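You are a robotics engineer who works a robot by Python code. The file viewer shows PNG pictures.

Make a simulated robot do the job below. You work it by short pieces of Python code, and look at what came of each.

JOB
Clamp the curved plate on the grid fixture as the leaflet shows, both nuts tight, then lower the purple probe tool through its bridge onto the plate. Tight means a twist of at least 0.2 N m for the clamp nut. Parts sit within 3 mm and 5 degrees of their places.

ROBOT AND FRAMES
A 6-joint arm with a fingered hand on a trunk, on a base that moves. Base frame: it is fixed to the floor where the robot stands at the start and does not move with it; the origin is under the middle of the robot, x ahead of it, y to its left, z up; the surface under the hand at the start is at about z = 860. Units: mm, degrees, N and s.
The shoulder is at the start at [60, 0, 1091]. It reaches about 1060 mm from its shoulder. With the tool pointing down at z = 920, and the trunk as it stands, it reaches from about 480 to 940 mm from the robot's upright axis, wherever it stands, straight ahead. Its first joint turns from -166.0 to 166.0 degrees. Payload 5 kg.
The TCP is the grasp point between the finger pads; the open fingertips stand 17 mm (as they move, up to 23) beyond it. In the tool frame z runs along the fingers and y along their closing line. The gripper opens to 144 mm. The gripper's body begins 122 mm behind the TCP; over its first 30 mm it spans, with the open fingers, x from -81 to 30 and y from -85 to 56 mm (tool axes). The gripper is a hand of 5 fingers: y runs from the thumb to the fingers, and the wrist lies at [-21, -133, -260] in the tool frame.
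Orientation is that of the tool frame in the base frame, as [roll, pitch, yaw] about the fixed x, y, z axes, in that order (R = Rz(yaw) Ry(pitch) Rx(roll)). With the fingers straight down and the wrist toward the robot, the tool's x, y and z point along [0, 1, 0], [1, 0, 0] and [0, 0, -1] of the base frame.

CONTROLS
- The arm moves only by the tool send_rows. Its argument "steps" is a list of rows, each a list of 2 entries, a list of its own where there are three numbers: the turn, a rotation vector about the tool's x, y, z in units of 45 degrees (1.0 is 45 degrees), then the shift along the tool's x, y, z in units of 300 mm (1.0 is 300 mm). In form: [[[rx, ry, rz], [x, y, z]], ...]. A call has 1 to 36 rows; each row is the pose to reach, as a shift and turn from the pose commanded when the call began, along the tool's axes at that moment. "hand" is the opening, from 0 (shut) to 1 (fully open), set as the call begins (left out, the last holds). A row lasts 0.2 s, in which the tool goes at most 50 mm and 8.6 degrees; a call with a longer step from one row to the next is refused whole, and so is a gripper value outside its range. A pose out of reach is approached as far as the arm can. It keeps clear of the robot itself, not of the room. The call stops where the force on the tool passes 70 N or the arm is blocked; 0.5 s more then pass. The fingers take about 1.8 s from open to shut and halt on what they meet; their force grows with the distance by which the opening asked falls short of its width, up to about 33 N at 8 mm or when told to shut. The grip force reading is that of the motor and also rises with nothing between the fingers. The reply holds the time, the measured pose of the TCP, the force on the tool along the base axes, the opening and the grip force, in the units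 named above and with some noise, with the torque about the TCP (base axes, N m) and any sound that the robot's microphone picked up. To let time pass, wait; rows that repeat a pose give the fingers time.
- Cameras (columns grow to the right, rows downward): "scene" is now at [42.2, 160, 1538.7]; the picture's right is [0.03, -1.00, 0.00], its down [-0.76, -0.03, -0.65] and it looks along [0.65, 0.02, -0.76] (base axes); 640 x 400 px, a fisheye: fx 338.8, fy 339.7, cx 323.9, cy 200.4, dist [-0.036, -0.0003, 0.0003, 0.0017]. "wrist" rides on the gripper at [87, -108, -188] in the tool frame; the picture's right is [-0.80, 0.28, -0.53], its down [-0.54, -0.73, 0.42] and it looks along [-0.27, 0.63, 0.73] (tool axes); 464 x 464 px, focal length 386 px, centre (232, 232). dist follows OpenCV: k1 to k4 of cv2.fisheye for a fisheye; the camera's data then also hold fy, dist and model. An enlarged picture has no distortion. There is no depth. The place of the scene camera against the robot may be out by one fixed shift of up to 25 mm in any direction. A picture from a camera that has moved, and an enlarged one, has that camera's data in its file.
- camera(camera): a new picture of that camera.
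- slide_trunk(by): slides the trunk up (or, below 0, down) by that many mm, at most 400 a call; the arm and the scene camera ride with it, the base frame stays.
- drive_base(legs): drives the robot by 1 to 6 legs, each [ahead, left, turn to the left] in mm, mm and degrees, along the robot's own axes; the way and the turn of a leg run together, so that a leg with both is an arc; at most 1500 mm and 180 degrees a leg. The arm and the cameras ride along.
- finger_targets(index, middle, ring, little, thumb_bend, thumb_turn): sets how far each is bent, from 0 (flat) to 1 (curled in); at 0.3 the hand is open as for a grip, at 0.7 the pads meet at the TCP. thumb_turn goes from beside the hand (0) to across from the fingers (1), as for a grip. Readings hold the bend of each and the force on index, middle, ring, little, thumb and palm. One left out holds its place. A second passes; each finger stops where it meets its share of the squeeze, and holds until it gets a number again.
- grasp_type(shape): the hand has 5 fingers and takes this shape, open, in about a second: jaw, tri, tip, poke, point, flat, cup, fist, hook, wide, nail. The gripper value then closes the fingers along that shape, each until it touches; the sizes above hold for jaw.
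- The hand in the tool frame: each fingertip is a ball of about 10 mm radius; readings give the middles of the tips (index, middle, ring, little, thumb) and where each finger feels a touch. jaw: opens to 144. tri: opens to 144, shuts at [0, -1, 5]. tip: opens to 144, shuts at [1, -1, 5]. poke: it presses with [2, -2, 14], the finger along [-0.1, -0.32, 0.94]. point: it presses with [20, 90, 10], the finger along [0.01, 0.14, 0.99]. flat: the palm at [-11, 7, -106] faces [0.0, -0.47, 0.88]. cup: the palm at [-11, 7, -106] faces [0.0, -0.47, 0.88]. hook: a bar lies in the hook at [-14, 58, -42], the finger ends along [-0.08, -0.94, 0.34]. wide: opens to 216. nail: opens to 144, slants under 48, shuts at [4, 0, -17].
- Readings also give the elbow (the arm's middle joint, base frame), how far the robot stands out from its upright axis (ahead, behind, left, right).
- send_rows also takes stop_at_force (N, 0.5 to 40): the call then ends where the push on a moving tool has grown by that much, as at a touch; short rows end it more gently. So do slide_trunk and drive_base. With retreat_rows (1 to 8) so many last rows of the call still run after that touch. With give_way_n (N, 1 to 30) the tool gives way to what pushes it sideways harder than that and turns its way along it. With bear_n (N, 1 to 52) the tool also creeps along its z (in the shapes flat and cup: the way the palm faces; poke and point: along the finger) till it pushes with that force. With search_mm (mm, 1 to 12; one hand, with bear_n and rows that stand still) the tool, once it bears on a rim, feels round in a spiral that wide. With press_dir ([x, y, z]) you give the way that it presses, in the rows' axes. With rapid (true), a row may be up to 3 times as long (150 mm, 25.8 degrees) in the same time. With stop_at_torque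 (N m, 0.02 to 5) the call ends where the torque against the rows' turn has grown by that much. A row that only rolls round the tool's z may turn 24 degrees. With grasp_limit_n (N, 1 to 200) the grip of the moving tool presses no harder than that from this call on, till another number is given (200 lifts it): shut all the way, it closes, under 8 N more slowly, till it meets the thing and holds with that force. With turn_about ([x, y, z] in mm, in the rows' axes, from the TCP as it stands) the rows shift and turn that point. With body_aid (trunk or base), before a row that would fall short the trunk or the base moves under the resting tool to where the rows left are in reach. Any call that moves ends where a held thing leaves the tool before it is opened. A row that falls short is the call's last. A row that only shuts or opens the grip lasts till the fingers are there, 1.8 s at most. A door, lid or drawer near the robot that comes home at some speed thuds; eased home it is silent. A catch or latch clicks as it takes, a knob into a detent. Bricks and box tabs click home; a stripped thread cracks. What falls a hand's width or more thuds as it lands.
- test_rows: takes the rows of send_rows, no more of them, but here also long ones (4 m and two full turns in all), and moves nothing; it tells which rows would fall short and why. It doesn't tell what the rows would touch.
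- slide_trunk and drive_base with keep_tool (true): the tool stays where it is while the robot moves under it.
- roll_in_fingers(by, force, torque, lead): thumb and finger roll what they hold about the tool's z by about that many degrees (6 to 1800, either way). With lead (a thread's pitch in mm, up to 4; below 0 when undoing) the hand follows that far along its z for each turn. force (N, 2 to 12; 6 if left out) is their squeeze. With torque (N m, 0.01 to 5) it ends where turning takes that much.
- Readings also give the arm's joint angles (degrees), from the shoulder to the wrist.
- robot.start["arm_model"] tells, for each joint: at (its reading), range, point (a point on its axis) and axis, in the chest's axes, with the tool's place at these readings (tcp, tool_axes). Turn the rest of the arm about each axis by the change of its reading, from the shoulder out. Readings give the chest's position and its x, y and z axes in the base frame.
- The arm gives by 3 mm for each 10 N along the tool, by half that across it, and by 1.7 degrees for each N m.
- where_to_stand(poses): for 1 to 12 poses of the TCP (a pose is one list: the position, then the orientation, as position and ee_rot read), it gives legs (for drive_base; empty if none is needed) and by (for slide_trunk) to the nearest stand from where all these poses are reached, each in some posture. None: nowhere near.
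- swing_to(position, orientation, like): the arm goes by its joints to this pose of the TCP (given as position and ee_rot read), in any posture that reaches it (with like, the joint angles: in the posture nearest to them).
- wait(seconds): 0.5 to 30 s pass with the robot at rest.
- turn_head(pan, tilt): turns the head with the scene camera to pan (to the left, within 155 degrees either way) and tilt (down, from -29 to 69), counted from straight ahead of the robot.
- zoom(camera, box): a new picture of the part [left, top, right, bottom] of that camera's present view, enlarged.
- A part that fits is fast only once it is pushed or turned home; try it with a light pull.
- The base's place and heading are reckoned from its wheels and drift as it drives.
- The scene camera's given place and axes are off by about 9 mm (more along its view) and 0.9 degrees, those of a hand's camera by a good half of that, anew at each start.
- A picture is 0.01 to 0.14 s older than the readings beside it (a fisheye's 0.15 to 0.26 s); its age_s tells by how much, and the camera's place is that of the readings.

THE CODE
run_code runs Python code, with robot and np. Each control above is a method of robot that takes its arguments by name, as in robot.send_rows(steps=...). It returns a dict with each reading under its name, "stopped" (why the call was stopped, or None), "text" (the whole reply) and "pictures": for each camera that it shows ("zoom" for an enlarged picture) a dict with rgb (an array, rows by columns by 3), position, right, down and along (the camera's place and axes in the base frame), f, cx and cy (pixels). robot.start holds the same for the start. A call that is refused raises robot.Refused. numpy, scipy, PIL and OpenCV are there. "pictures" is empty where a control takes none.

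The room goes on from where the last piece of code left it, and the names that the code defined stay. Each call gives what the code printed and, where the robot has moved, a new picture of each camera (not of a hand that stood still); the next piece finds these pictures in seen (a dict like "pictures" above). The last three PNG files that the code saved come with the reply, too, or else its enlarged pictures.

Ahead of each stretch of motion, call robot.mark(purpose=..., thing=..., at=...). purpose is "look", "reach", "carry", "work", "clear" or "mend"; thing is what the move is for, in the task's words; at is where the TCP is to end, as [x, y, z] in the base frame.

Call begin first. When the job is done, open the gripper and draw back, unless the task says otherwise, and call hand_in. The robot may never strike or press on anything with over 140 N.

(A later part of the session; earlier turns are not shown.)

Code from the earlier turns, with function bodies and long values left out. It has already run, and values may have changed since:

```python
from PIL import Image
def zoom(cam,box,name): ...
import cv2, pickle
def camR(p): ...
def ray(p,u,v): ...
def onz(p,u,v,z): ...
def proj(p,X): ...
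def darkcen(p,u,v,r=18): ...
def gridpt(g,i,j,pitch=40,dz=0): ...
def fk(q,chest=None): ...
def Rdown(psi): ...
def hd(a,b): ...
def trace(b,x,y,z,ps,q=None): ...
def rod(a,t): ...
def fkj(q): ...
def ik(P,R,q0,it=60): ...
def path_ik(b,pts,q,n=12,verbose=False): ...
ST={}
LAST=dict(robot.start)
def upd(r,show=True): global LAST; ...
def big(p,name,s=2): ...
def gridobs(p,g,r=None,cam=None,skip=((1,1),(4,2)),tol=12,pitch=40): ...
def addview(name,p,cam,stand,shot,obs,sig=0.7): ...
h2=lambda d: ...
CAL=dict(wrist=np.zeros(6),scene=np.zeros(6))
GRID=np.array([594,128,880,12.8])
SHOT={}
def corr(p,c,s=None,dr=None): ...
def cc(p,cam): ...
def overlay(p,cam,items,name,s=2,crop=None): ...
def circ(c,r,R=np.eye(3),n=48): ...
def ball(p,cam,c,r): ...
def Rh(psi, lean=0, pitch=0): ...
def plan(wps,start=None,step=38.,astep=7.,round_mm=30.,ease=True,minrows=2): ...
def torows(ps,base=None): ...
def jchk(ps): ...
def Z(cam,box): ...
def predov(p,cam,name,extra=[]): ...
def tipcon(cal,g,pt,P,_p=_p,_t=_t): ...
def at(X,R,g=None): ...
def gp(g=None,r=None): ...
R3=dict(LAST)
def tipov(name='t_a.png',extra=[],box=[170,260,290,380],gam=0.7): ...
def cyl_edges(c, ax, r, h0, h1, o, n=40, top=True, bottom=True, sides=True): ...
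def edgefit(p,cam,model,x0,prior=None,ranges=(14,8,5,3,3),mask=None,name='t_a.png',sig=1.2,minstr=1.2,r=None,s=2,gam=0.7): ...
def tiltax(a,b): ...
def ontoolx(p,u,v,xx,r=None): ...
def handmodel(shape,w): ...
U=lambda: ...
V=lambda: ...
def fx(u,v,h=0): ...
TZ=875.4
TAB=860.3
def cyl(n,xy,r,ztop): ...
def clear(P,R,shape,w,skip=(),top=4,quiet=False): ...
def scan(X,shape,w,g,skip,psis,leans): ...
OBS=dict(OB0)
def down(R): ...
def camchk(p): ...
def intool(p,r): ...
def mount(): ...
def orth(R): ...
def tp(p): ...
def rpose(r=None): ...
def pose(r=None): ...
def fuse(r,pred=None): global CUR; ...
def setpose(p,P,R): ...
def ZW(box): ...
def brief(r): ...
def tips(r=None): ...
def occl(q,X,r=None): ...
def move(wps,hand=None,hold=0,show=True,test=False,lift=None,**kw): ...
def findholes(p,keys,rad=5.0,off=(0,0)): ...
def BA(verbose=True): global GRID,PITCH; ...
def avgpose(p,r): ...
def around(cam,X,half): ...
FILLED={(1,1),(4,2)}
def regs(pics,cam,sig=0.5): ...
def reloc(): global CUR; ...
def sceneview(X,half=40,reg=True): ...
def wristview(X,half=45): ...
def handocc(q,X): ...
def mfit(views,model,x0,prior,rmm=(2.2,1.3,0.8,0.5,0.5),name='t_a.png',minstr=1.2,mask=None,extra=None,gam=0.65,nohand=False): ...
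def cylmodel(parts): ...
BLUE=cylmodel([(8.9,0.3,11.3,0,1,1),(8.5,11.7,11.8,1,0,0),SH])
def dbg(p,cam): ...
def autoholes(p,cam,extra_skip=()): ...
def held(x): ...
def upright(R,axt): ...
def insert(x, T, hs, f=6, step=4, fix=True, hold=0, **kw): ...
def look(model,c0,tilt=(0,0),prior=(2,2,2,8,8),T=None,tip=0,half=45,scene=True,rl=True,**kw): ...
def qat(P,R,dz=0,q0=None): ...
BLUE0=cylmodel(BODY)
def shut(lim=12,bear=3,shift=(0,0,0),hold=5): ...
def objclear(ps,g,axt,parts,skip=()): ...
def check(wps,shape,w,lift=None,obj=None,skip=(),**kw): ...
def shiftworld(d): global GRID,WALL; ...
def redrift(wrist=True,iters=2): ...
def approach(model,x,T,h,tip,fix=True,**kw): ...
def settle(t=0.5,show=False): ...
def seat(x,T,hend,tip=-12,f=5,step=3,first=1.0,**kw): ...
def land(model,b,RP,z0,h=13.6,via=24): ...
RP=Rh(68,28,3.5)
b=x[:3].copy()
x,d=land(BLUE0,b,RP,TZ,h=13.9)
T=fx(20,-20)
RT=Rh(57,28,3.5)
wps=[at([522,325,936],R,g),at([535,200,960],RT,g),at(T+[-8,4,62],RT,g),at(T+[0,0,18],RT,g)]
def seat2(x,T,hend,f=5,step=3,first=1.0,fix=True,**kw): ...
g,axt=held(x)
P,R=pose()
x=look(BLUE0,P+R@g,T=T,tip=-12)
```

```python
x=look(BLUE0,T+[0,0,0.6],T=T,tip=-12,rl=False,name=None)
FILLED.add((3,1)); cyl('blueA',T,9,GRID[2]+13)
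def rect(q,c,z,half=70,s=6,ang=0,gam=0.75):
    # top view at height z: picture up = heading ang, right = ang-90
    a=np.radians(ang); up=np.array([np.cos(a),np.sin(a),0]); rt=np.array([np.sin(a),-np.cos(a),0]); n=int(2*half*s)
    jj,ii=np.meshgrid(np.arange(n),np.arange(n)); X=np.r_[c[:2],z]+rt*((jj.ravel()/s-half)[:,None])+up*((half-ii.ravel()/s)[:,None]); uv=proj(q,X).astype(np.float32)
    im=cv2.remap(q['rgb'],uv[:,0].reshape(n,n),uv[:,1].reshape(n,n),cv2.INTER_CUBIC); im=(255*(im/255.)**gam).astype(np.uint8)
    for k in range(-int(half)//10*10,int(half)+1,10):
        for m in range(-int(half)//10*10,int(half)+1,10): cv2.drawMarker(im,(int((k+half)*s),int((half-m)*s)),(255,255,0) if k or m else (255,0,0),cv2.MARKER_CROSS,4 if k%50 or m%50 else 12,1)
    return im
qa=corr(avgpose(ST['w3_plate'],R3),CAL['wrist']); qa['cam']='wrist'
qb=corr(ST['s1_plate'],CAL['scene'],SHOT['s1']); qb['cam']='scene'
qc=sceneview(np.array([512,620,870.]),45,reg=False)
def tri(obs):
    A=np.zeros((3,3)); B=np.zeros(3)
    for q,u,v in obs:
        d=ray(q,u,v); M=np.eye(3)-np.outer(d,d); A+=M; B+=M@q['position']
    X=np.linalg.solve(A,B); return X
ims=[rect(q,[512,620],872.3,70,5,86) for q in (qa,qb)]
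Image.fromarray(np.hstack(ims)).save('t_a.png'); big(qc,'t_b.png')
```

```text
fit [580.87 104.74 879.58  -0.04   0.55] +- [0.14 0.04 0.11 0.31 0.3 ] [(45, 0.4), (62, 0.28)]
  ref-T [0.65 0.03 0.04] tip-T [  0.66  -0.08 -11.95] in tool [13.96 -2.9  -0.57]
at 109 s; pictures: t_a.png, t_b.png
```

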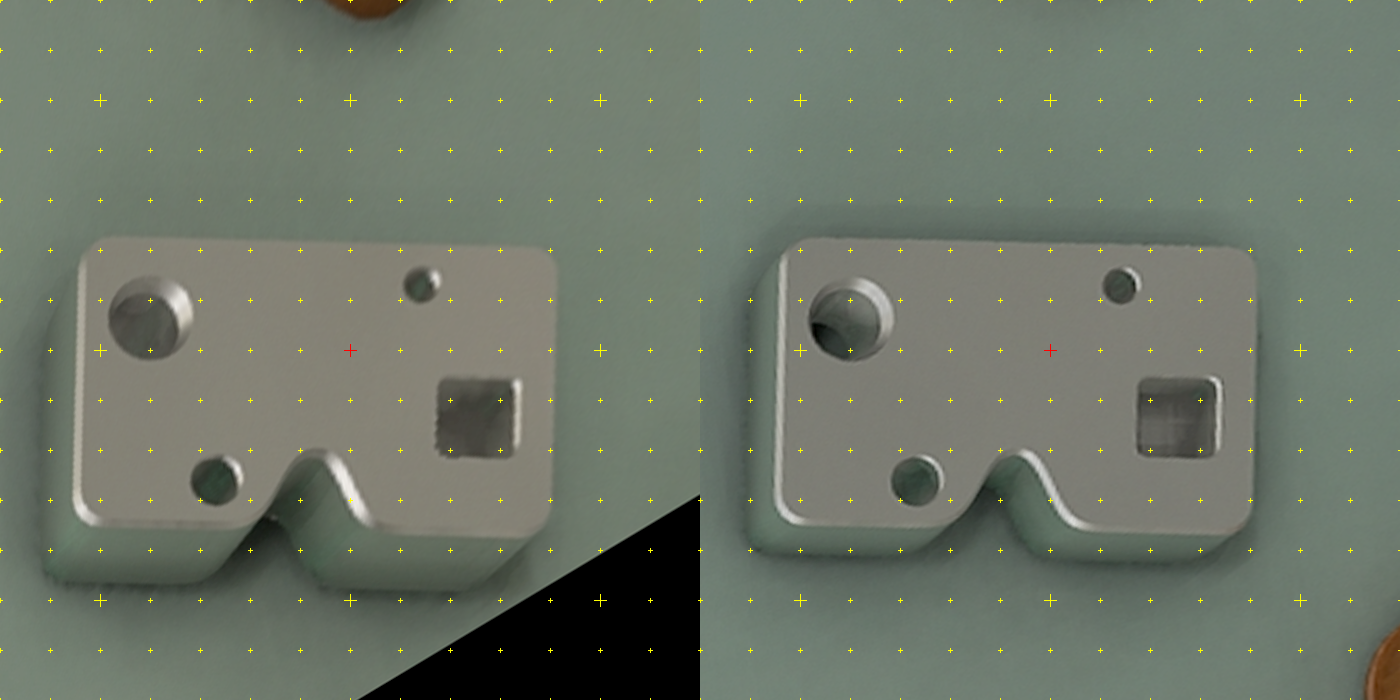

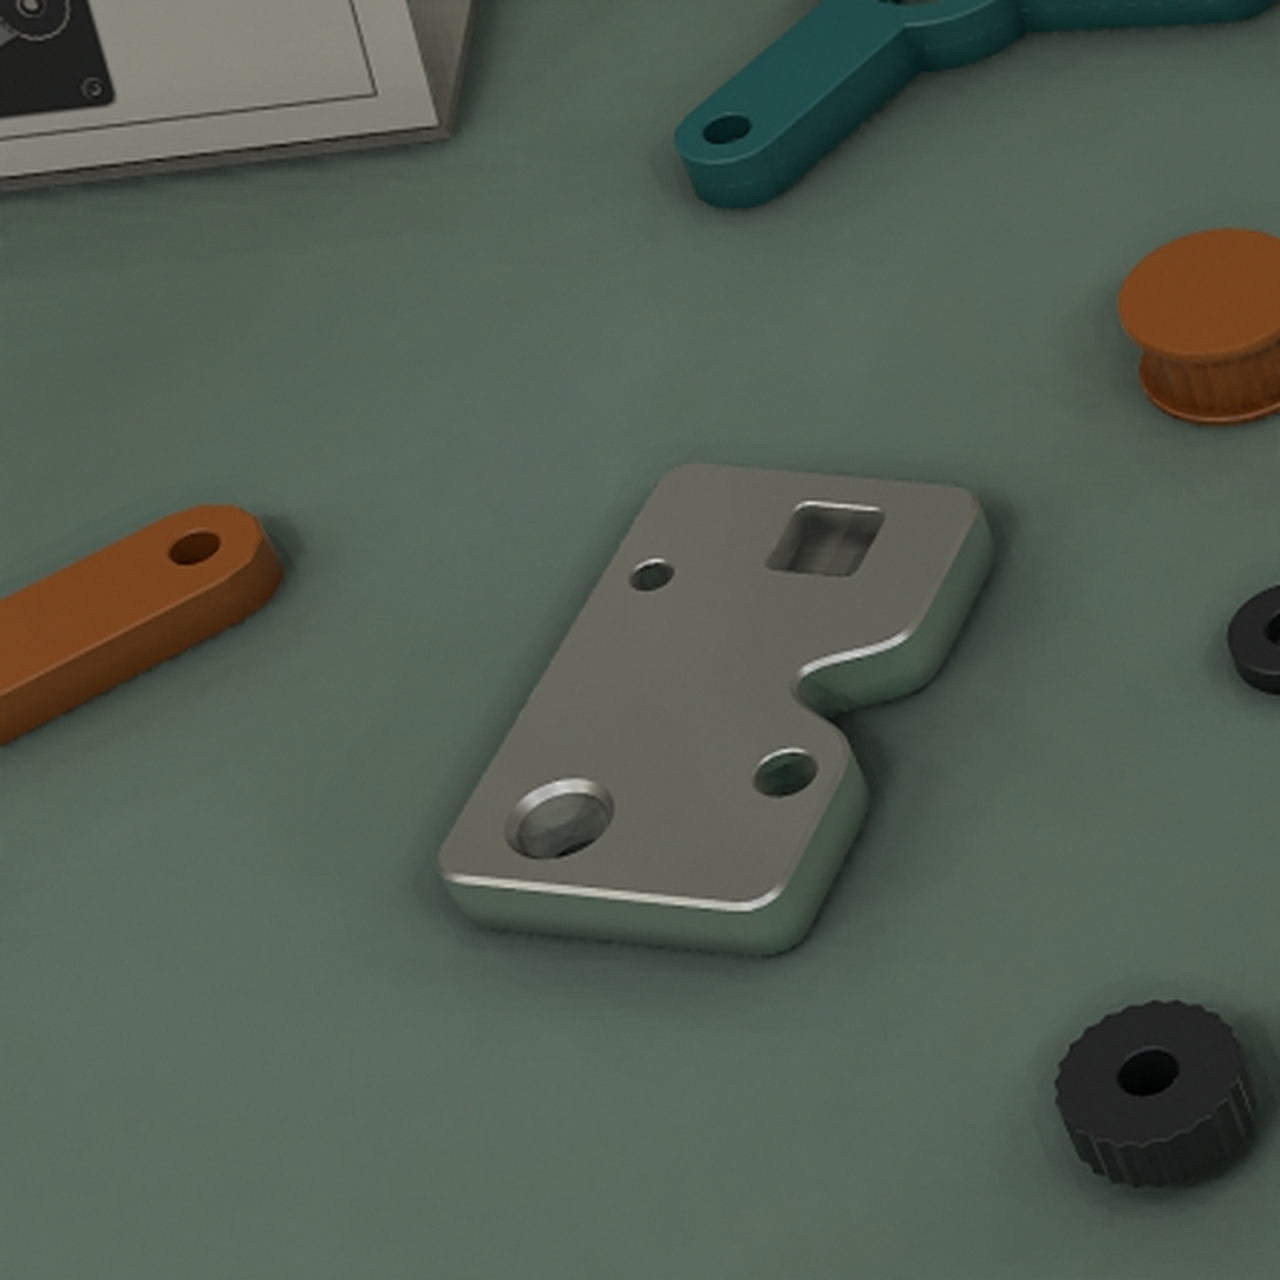

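```python
def rotm(x): return cv2.Rodrigues(np.radians([-x[4],x[3],0.]))[0]@rod([0,0,1],np.radians(x[5]))
def seg(a,b,z,n=None):
    a=np.array(a,float); b=np.array(b,float); L=np.linalg.norm(b-a); n=n or max(3,int(L/2.5)); t=np.linspace(0,1,n)[:,None]; d=(b-a)/L
    return np.c_[a+(b-a)*t,np.full(n,z)],np.tile(np.r_[d,0],(n,1))
def arc(c,r,z,a0=0,a1=360,n=24):
    t=np.radians(np.linspace(a0,a1,n,endpoint=(a1-a0)<360)); return np.c_[c[0]+r*np.cos(t),c[1]+r*np.sin(t),np.full(n,z)],np.c_[-np.sin(t),np.cos(t),0*t]
def flatmodel(top,bottom):
    # outlines run counter-clockwise; x = bottom centre (3), tilt toward +x, +y, heading
    Xt=np.concatenate([a for a,_ in top]); Tt=np.concatenate([a for _,a in top]); Xb=np.concatenate([a for a,_ in bottom]); Tb=np.concatenate([a for _,a in bottom])
    X=np.r_[Xt,Xb]; T_=np.r_[Tt,Tb]; Nb=np.c_[Tb[:,1],-Tb[:,0],0*Tb[:,0]]
    def m(x,o): R=rotm(x); return x[:3]+X@R.T,T_@R.T
    def vis(x,o,Xw):
        R=rotm(x); d=o-Xw[len(Xt):]; d/=np.linalg.norm(d,axis=1)[:,None]; return np.r_[np.ones(len(Xt),bool),(d*(Nb@R.T)).sum(1)>0.12]
    m.vis=vis; return m
def plate_outline(a,b_,z): return [seg((41,b_),(-41,b_),z),seg((-a,22),(-a,-22),z),seg((-41,-b_),(-15,-b_),z),seg((15,-b_),(41,-b_),z),seg((a,-22),(a,22),z)]
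PLATE=flatmodel(plate_outline(47.1,28.1,12)+[arc((20,20),3.8,12),arc((-20,-20),5.2,12,n=30),arc((-34.1,12.1),8.4,12,n=36)],plate_outline(47.8,28.8,0.6))
xp=mfit([qa,qb,qc],PLATE,[505.4,613.9,860.3,0,0,-5.3],[2,2,1,.3,.3,2],nohand=True,name='t_a.png')
robot.mark(purpose='clear',thing='blue support pin',at=[594,100,925])
r=move([],lift=[0,1,6,18,38],hand=0.19)
robot.mark(purpose='reach',thing='curved plate',at=[508,610,858])
RP=Rh(xp[5]+90,7,2.5); Rp=rotm(xp); cg=xp[:3]+Rp@[0,5,0]
wps=[(pose()[0]+[-25,40,40],None),at([505,400,975],Rh(75,15,3)),at(cg+[0,-10,75],RP),at(cg+[0,0,48],RP)]
if check(wps,'nail',50,round_mm=25):
    r=move(wps,round_mm=25,hand=0.41); settle(show=True); print(LAST['fingertips'],LAST['bend'])
    q=sceneview(fx(0,0),30); q2=dict(q); q2['rgb']=(255*(q['rgb']/255.)**0.7).astype(np.uint8); big(q2,'t_b.png')
```

```text
fit [505.27 613.49 860.57   0.18  -0.79  -5.3 ] +- [0.1  0.09 0.11 0.07 0.09 0.07] [(207, 0.29), (210, 0.49), (209, 0.48)]
t 112.3 pos [592.6, 101.2, 922.3] F [-1.2, -1.1, -0.6] T [0.0, -0.01, 0.0] w 28.1 gf 0.2 ff [0.0, 0.0, 0.0, 0.1, 0.0, 0.1]
   rows 5 miss [-0.28  0.35 -0.57] [ 0.03 -0.03 -0.02] q [21.9, -12.3, 0.0, 121.8, 32.1, 56.2, -129.9]
hand (29.4, 'studL', 'idx0') at 6 / 74 end (71.2, 'g1', 'th0') obj None
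q min [ -38.  -21.  100.   20.   49. -127.    0.] max [ 21.  10. 123.  30.  59. -83.   0.] end [-38.  10. 100.  23.  49. -83.   0.]
18 every row is in reach
t 116.9 pos [511.7, 619.2, 893.5] F [0.5, 0.6, 0.2] T [0.0, 0.01, 0.02] w 59.0 gf 0.0 ff [0.0, 0.0, 0.1, 0.1, 0.0, 0.0]
   rows 18 miss [-0.14 -0.62  0.58] [ 0.04 -0.05  0.  ] q [-38.2, 8.8, 0.0, 101.1, 23.1, 49.3, -83.1]
t 117.4 pos [511.7, 619.2, 893.4] F [-0.3, -1.4, 0.0] T [0.01, -0.03, -0.05] w 59.0 gf 0.2 ff [0.0, 0.0, 0.0, 0.0, 0.0, 0.0]
   | mean force: [0.16, -0.19, 0.05]
[[-0.4, 38.5, -6.0], [-11.5, -5.5, -67.1], [-34.9, -10.0, -78.4], [-50.8, -12.0, -87.7], [-0.3, -40.3, -6.4]] [0.58, 0.93, 0.95, 0.96, 0.48, 1.0]
scene holes 2 shot [-0.02 -0.14  0.02 -0.03  0.   -0.03] rms 0.01
at 117 s; pictures: scene, wrist, t_b.png
```

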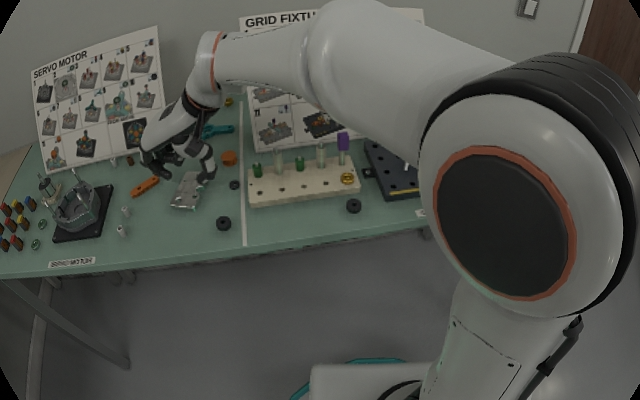

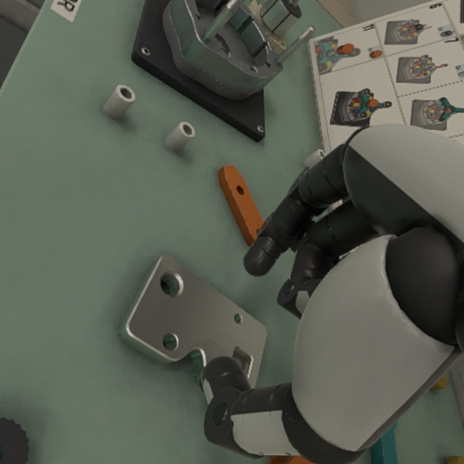

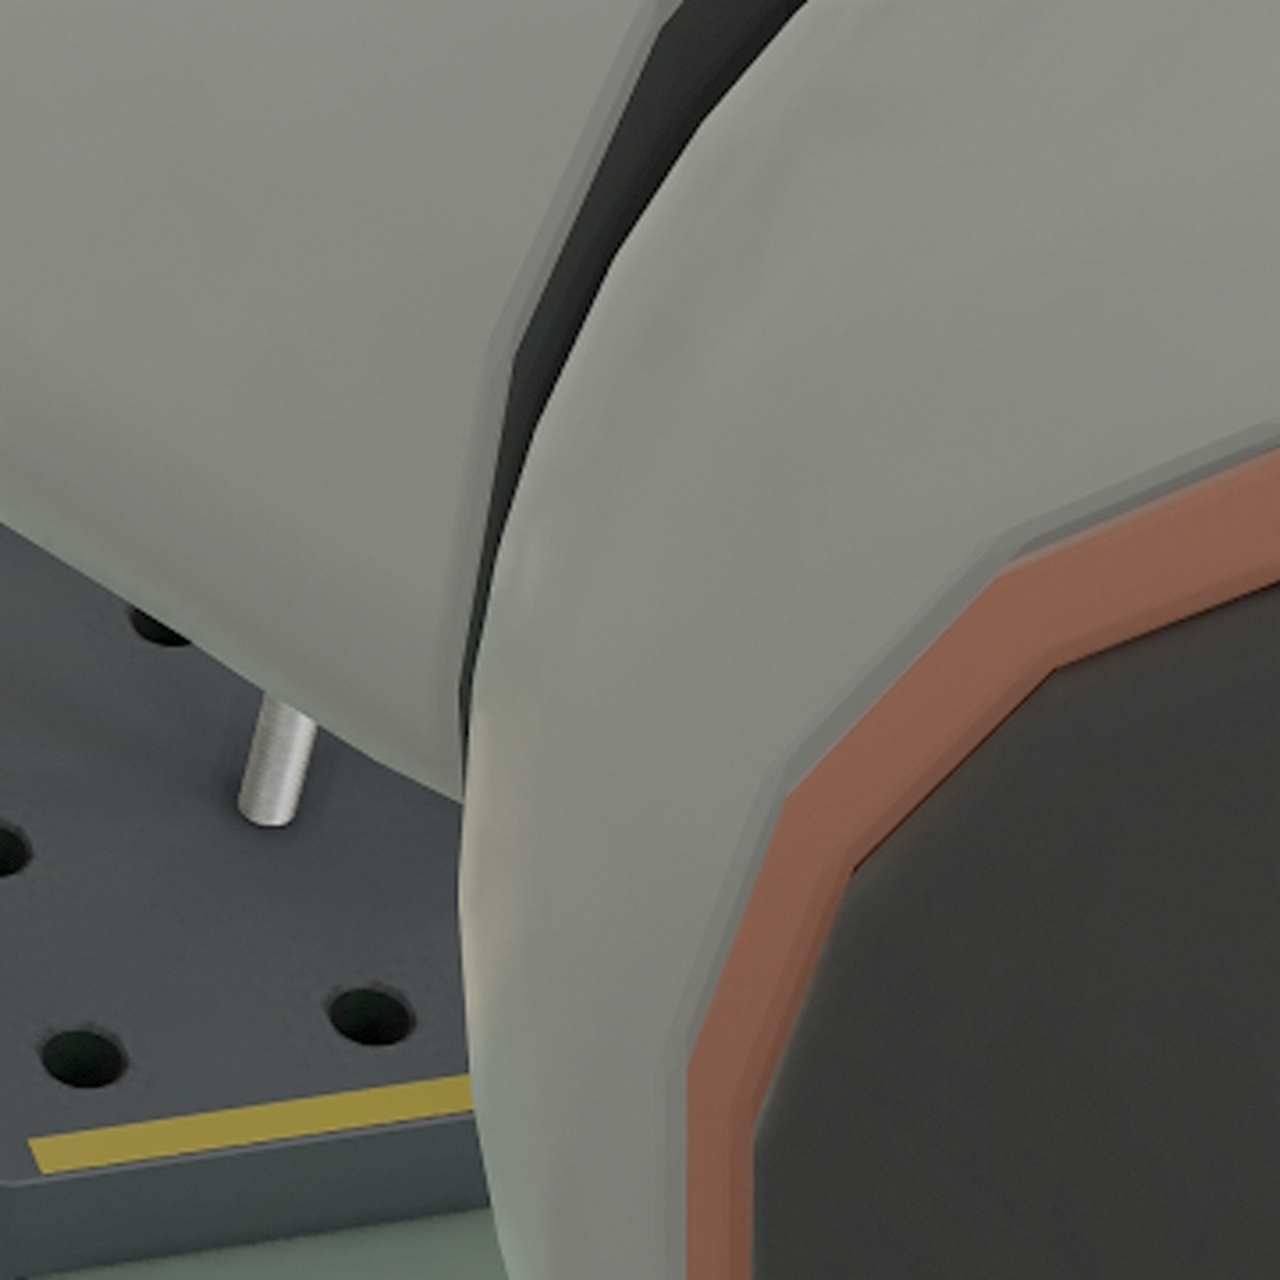

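```python
def handmodel(shape,w):
    C=[]
    def chain(n,pts,rs):
        for k in range(len(pts)-1):
            for t in np.linspace(0,1,7): C.append((n+str(k),np.array(pts[k])*(1-t)+np.array(pts[k+1])*t,rs[k]*(1-t)+rs[k+1]*t))
    f=float(np.clip((70-w)/22,0,1)) if shape=='nail' else 0.
    yi=w/2+9.3; yt=-(w/2+10.3); mix=lambda a,b_: np.array(a,float)*f+np.array(b_,float)*(1-f)
    chain('idx',mix([(3,yi,-15.6),(4,yi+17,-29),(6,yi*0.5+44,-58),(8,38,-98)],[(0.5,yi,6),(3,yi+9,-17),(6,yi*0.55+32,-48),(8,36,-95)]),[9.7,11,11.5,13])
    chain('th',mix([(2,yt,-18),(2,yt-31,-35),(2,yt*0.5-45,-75),(5,-40,-135)],[(0,yt,5),(1,yt-10,-28),(2,yt*0.5-36,-62),(5,-40,-135)]),[11.2,14,16,30])
    chain('mid',[(-12.5,-5,-67),(-13,7,-45),(-15,41,-43),(-16,35,-92)],[9.5,10.5,11.5,12])
    chain('ring',[(-35.5,-9.5,-78),(-36,3,-54),(-38,37,-49),(-39,33,-95)],[9.5,10.5,11.5,12])
    chain('lit',[(-51,-12,-88),(-55,0,-64),(-63,31,-59),(-68,25,-105)],[9.5,10.5,11.5,12])
    chain('palm',[(5,30,-105),(-60,20,-115),(-45,-40,-170),(-5,-40,-170),(-21,-90,-205),(-21,-133,-260)],[24,22,35,35,45,55])
    chain('cam',[(87,-108,-188),(20,-90,-205)],[26,12])
    return [c[0] for c in C],np.array([c[1] for c in C],float),np.array([c[2] for c in C])
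def handocc(q,X):
    if q['cam']=='wrist' and LAST['gripper_width']<40: return occl(q,X)
    P,R=pose(); t=tips(); N,C,Rr=handmodel(LAST['shape'],np.linalg.norm(t[0]-t[4])-20); k=[not n.startswith('cam') or q['cam']=='scene' for n in N]; C=P+C[k]@R.T; Rr=Rr[k]
    d=X-q['position']; L=np.linalg.norm(d,axis=1); d=d/L[:,None]; s=d@(C-q['position']).T
    dist=np.linalg.norm(q['position']+d[:,None]*s[...,None]-C[None],axis=2)
    return ((dist<Rr[None]*(1.0 if q['cam']=='scene' else 1.08))&(s<L[:,None]+2)).any(1)
xp=mfit([wristview(xp[:3],85)],PLATE,xp*[1,1,1,0,0,1],[2,2,.3,.2,.2,1.5]); Rp=rotm(xp*[1,1,1,0,0,1])
RP=Rh(xp[5]+90,6,2.0); cg=xp[:3]+Rp@[0,3.3,0]; cg[2]=TAB
G54=np.array([1.2,-1.2,-10.5])
r=move([at(cg+[0,0,28],RP,G54),at(cg+[0,0,13.0],RP,G54)],hand=0.38,step=6,round_mm=3,stop_at_force=3)
print(LAST['fingertips'],(tips()[[0,4]]-xp[:3])@Rp)
xp=mfit([wristview(xp[:3],85)],PLATE,xp*[1,1,1,0,0,1],[2,2,.3,.2,.2,1.5],name='t_b.png'); print((tips()[[0,4]]-xp[:3])@Rp)
```

```text
fit [507.22 613.88 860.61   0.03  -0.02  -5.27] +- [0.1  0.12 0.18 0.1  0.12 0.07] [(177, 0.24)]
t 119.1 pos [509.2, 618.9, 875.7] F [0.8, -0.4, -0.2] T [-0.02, 0.0, 0.0] w 54.9 gf 0.1 ff [0.0, 0.0, 0.0, 0.0, 0.0, 0.0]
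   | stopped in row 6: the force on the tool changed by as much as was asked; the commanded pose now lies on the row's line, as far along as the tool got
   rows 8 miss [-0.74  0.38 12.67] [ 0.2  -0.02 -0.01] q [-38.0, 10.0, 0.0, 101.9, 24.6, 48.7, -84.2]
[[0.0, 36.6, -10.2], [-13.4, -4.9, -67.5], [-34.9, -10.0, -78.4], [-50.8, -12.0, -87.7], [0.6, -38.5, -11.3]] [[  0.32  41.36  26.62]
 [ -0.13 -33.72  24.79]]
fit [505.65 613.59 860.37   0.09   0.11  -5.34] +- [0.1  0.13 0.18 0.11 0.12 0.08] [(172, 0.25)]
[[  1.86  41.79  26.86]
 [  1.41 -33.29  25.02]]
at 119 s; pictures: scene, wrist, t_a.png, t_b.png
```

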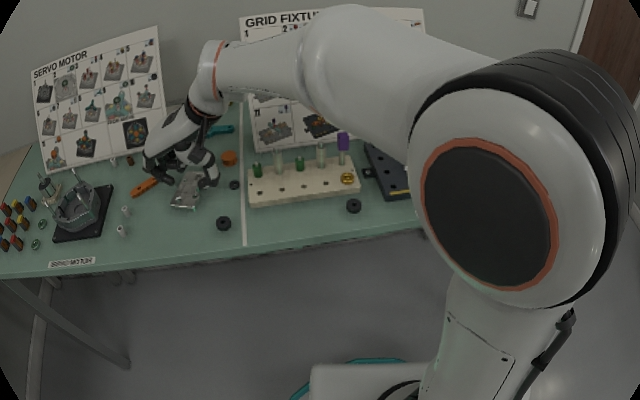

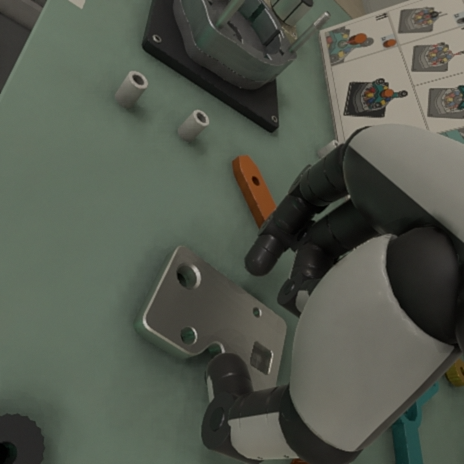

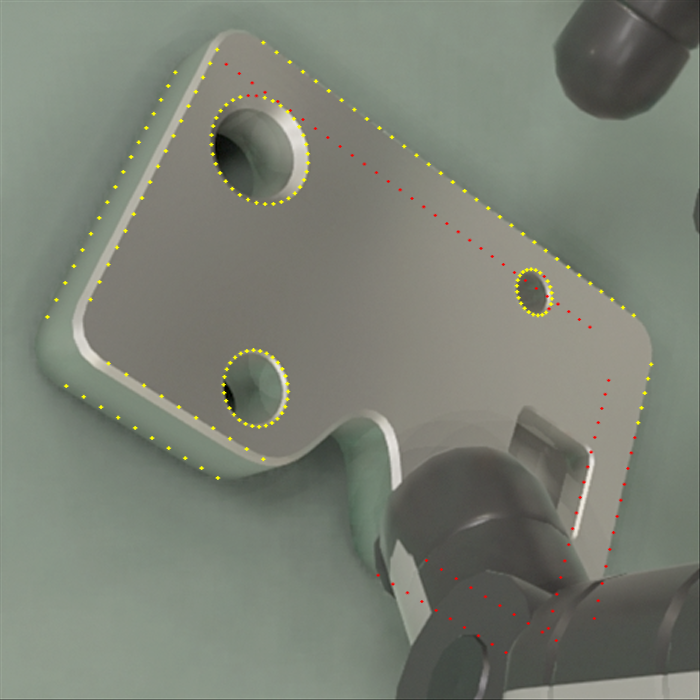

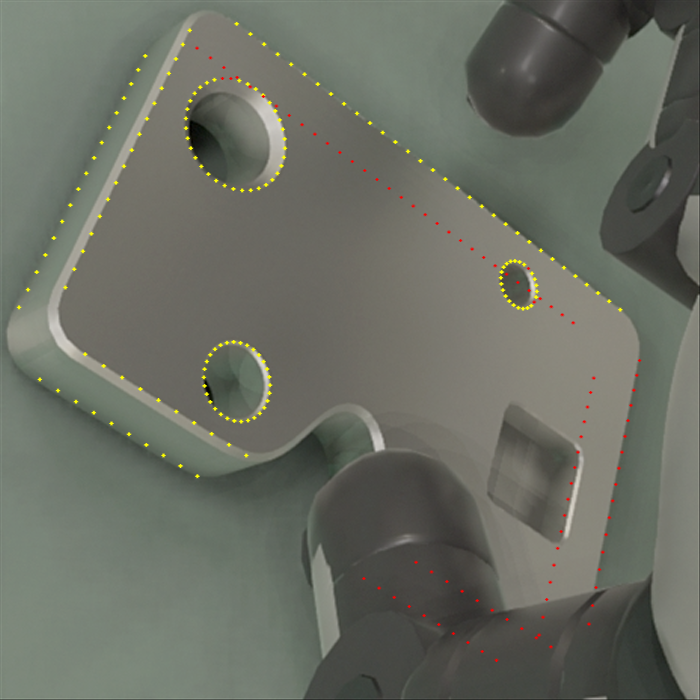

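```python
P,R=pose(); d=Rp@[-1.5,-2.0,0]
r=move([(P+d+[0,0,0.5],R),(P+d+[0,0,-12.3],R)],step=4,round_mm=0.5,stop_at_force=3)
xp=mfit([wristview(xp[:3],85)],PLATE,xp*[1,1,1,0,0,1],[2,2,.3,.2,.2,1.5]); print(LAST['fingertips'],(tips()[[0,4]]-xp[:3])@Rp)
```

```text
t 120.8 pos [509.4, 618.6, 865.0] F [-0.3, 1.1, -1.0] T [0.03, 0.02, 0.03] w 55.0 gf 0.0 ff [0.0, 0.1, 0.1, 0.1, 0.0, 0.0]
   rows 7 miss [0.94 0.78 0.8 ] [-0.  0.  0.] q [-37.8, 10.5, 0.0, 103.2, 26.3, 47.2, -85.6]
fit [505.7  614.51 860.88  -0.06  -0.11  -5.35] +- [0.11 0.13 0.17 0.11 0.11 0.08] [(164, 0.25)]
[[0.0, 36.6, -10.2], [-13.4, -4.9, -67.5], [-34.9, -10.0, -78.4], [-50.8, -12.0, -87.7], [0.9, -37.4, -12.0]] [[  1.25  39.74  14.86]
 [  0.42 -34.28  13.73]]
at 121 s; pictures: scene, wrist, t_a.png
```

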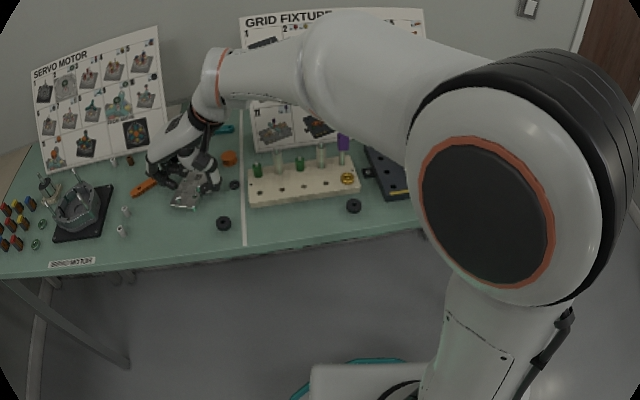

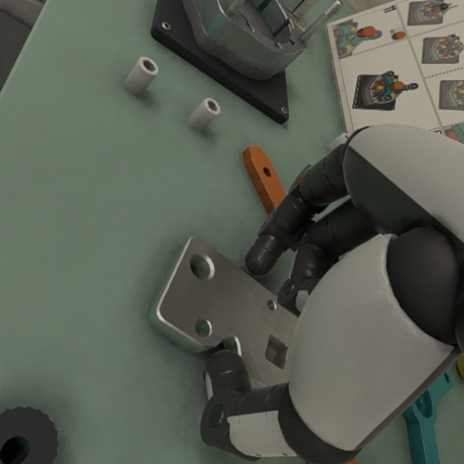

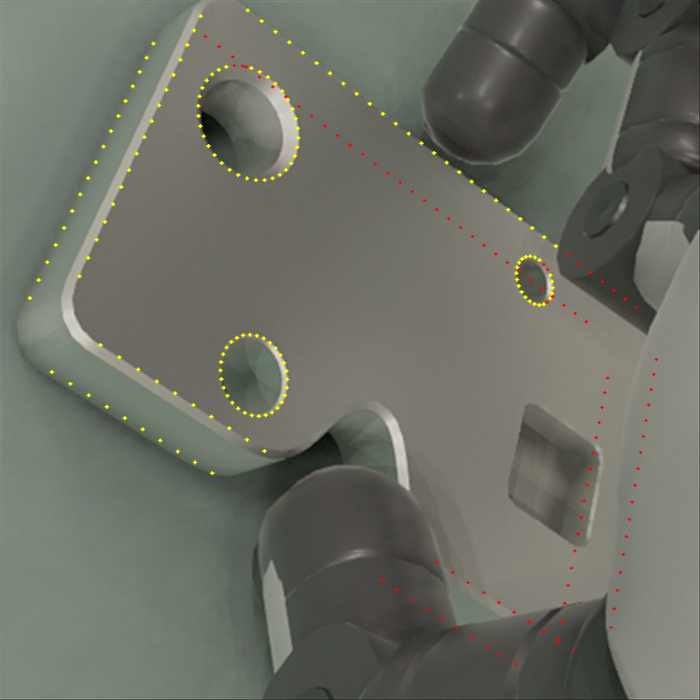

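```python
P,R=pose(); d=Rp@[-0.6,0,0]
r=move([(P+d+[0,0,-4.5],R)],step=2.5,hold=4,hand=0.335,bear_n=5,press_dir=down(R),grasp_limit_n=12)
xp=mfit([wristview(xp[:3],85)],PLATE,xp*[1,1,1,0,0,1],[2,2,.3,.2,.2,1.5]); print(LAST['fingertips'],(tips()[[0,4]]-xp[:3])@Rp)
```

```text
t 123.1 pos [508.7, 616.3, 856.0] F [0.4, 0.1, 5.2] T [-0.09, 0.07, -0.01] w 49.8 gf 6.1 ff [4.0, 0.1, 0.1, 0.0, 12.0, 0.0]
   | mean force: [0.66, -0.6, 4.68]
   | touch: [[2.0, 23.8, -15.0], -, -, -, [4.4, -27.0, -10.9]]
   rows 8 miss [ 0.84 -1.58 -3.7 ] [-0.   0.  -0.1] q [-37.8, 10.8, 0.0, 103.7, 26.9, 46.5, -85.9]
fit [505.83 616.63 861.03  -0.1   -0.07  -4.43] +- [0.13 0.17 0.23 0.15 0.17 0.12] [(86, 0.45)]
[[1.9, 31.3, -14.9], [-11.2, -2.8, -83.4], [-35.3, -6.0, -93.3], [-52.0, -8.0, -99.7], [1.2, -33.5, -16.0]] [[ -0.61  30.65  10.77]
 [  0.08 -34.14   9.46]]
at 123 s; pictures: scene, wrist, t_a.png
```

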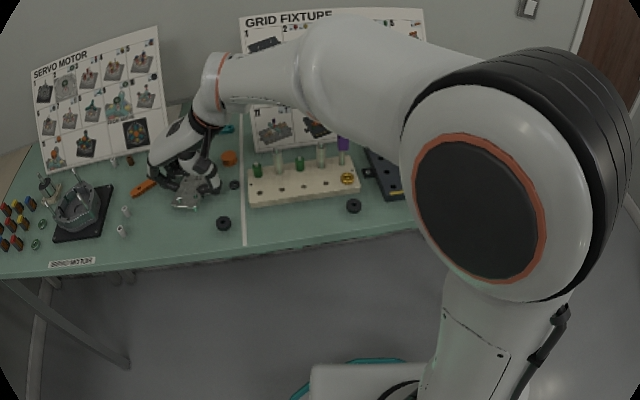

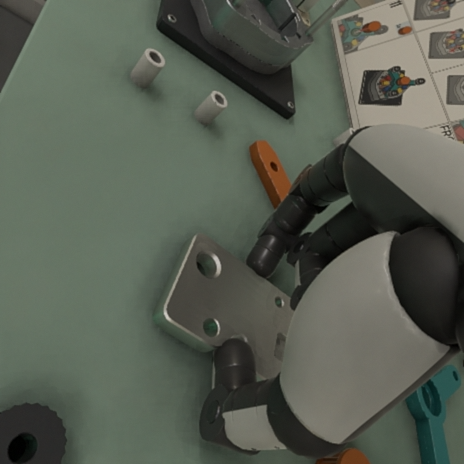

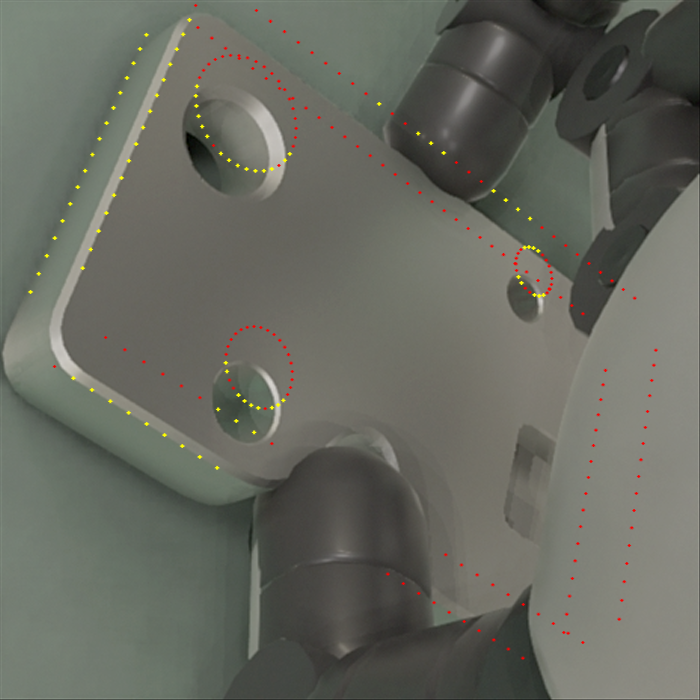

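```python
r=shut(lim=16,bear=3,hold=3)
xp=mfit([wristview(xp[:3],85)],PLATE,np.r_[xp[:3]+Rp@[0,-6,0],0,0,xp[5]],[3,3,.5,.5,.5,3],rmm=(4,2.5,1.3,.8,.5),name=None); Rp=rotm(xp); print((tips()[[0,4]]-xp[:3])@Rp)
def heldf(x):
    P,R=pose(); return R.T@(x[:3]-P), R.T@rotm(x)
def xfrom(g,Rg):
    P,R=pose(); M=R@Rg; a=M[:,2]; t=np.degrees(np.arcsin(a[:2])); M0=cv2.Rodrigues(np.radians([-t[1],t[0],0.]))[0].T@M
    return np.r_[P+R@g,t,np.degrees(np.arctan2(M0[1,0],M0[0,0]))]
g,Rg=heldf(xp)
robot.mark(purpose='carry',thing='curved plate',at=[600,130,890])
r=move([],lift=[1.5,4,7]); settle(show=True)
xp=mfit([wristview(xp[:3],85)],PLATE,xfrom(g,Rg),[2,2,2,4,4,2]); print(g,heldf(xp)[0])
```

```text
t 124.2 pos [507.3, 615.7, 855.2] F [1.5, 0.1, 1.0] T [-0.11, 0.07, 0.04] w 41.2 gf 14.9 ff [15.0, 0.0, 0.1, 0.0, 21.5, 0.0]
   | mean force: [0.75, -0.16, 2.91]
   | touch: [[1.5, 23.9, -16.4], -, -, -, [2.4, -25.8, -10.0]]
   rows 4 miss [-1.4 -0.6 -0.8] [-0.3   0.03 -0.03] q [-37.9, 10.9, 0.0, 103.7, 26.9, 46.3, -86.0]
fit [503.67 611.23 861.01   0.02  -0.19  -4.34] +- [0.13 0.16 0.21 0.14 0.14 0.09] [(155, 0.25)]
[[  0.56  35.07  10.93]
 [ -0.51 -28.52  10.14]]
t 125.1 pos [508.1, 617.5, 863.5] F [-0.9, -1.0, -0.5] T [0.01, -0.01, -0.02] w 41.1 gf 15.4 ff [13.8, 0.1, 0.0, 0.1, 20.1, 0.1]
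   | touch: [[1.4, 23.6, -15.8], -, -, -, [3.4, -26.4, -10.1]]
   rows 3 miss [0.4  0.9  0.65] [ 0.1  -0.01  0.01] q [-37.9, 10.4, 0.0, 103.5, 26.4, 47.0, -85.6]
t 125.6 pos [508.3, 617.5, 863.1] F [0.3, 0.3, 0.3] T [0.04, -0.05, 0.02] w 41.1 gf 16.6 ff [13.8, 0.1, 0.0, 0.0, 20.2, 0.0]
   | mean force: [-0.31, -0.14, 0.29]
   | touch: [[2.7, 23.9, -16.2], -, -, -, [3.0, -26.1, -9.6]]
fit [502.87 611.54 869.7    0.75  -0.68  -4.73] +- [0.16 0.19 0.25 0.16 0.16 0.1 ] [(162, 0.56)]
[ 2.57 -4.59 -6.27] [ 3.86 -5.71 -7.38]
at 126 s; pictures: scene, wrist, t_a.png
```

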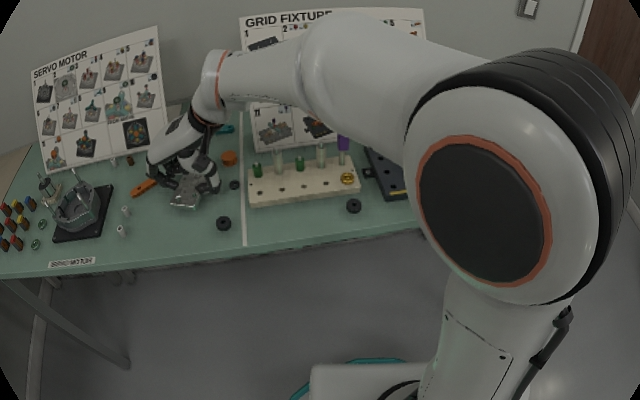

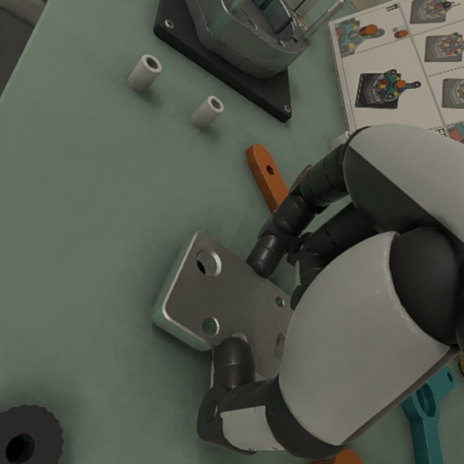

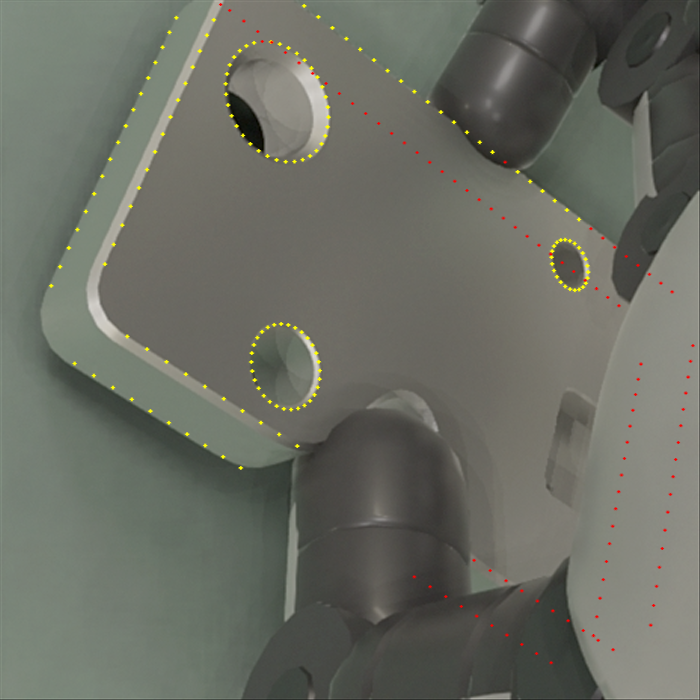

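```python
g,Rg=heldf(xp); g=np.array([3.2,-5.1,-6.8])
def atf(X,head,g,Rg):
    R=rod([0,0,1],np.radians(head))@Rg.T; return (np.array(X,float)-R@g,R)
T=fx(0,0); HF=GRID[3]-90
wps=[atf([495,560,945],-15,g,Rg),atf([490,330,960],-50,g,Rg),atf(T+[-25,35,78],HF+4,g,Rg),atf(T+[0,0,70],HF,g,Rg)]
if check(wps,'nail',45,lift=[8],obj=(g,Rg[:,2],[(56,0)]),round_mm=25):
    r=move(wps,lift=[8],round_mm=25); settle(show=True)
    reloc(); x0=xfrom(g,Rg); vs=[wristview(x0[:3],85),sceneview(T+[0,0,30],50)]
    xp=mfit(vs,PLATE,x0,[2,2,2,3,3,2]); print(xp[:3]-T,xp[5]-HF,heldf(xp)[0])
    q=dict(vs[1]); q['rgb']=(255*(q['rgb']/255.)**0.7).astype(np.uint8); big(q,'t_b.png')
```

```text
hand (25.5, 'probe', 'idx0') at 49 / 73 end (49.2, 'yel2_', 'th0') obj (15.7, 'p1_')
q min [-38. -25. 103.   2.  45. -85.   0.] max [ 10.  10. 125.  25.  50. -45.   0.] end [ 10. -12. 117.   3.  45. -45.   0.]
18 every row is in reach
t 130.2 pos [603.4, 125.8, 942.5] F [-0.3, 0.2, -0.7] T [0.01, -0.02, 0.03] w 41.5 gf 15.4 ff [13.5, 0.1, 0.0, 0.1, 22.7, 0.0]
   | touch: [[3.3, 23.8, -16.8], -, -, -, [3.1, -26.4, -10.2]]
   rows 18 miss [ 1.09 -0.06 -0.39] [-0.04 -0.04  0.03] q [10.2, -12.3, 0.0, 116.4, 2.6, 44.8, -44.9]
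t 130.7 pos [603.4, 125.9, 942.7] F [0.0, 0.3, -1.9] T [0.0, 0.0, -0.01] w 41.5 gf 15.7 ff [13.5, 0.1, 0.0, 0.1, 22.7, 0.0]
   | mean force: [0.03, 0.1, -2.11]
   | touch: [[3.5, 24.5, -17.3], -, -, -, [3.2, -26.6, -9.6]]
wrist holes 9 shot [-0.29  0.31  0.21 -0.01  0.03  0.04] rms 0.14
  tool moved by [-0.32  0.4   0.15]
scene holes 13 shot [ 0.51 -0.61 -0.2  -0.03  0.01  0.01] rms 0.115
fit [597.62 128.66 948.31  -1.24   1.37 -76.61] +- [0.11 0.06 0.11 0.09 0.11 0.08] [(152, 0.38), (172, 0.25)]
[ 2.38 -0.01 68.78] 0.4409934349453266 [ 2.72 -4.15 -5.84]
at 131 s; pictures: scene, wrist, t_a.png, t_b.png
```

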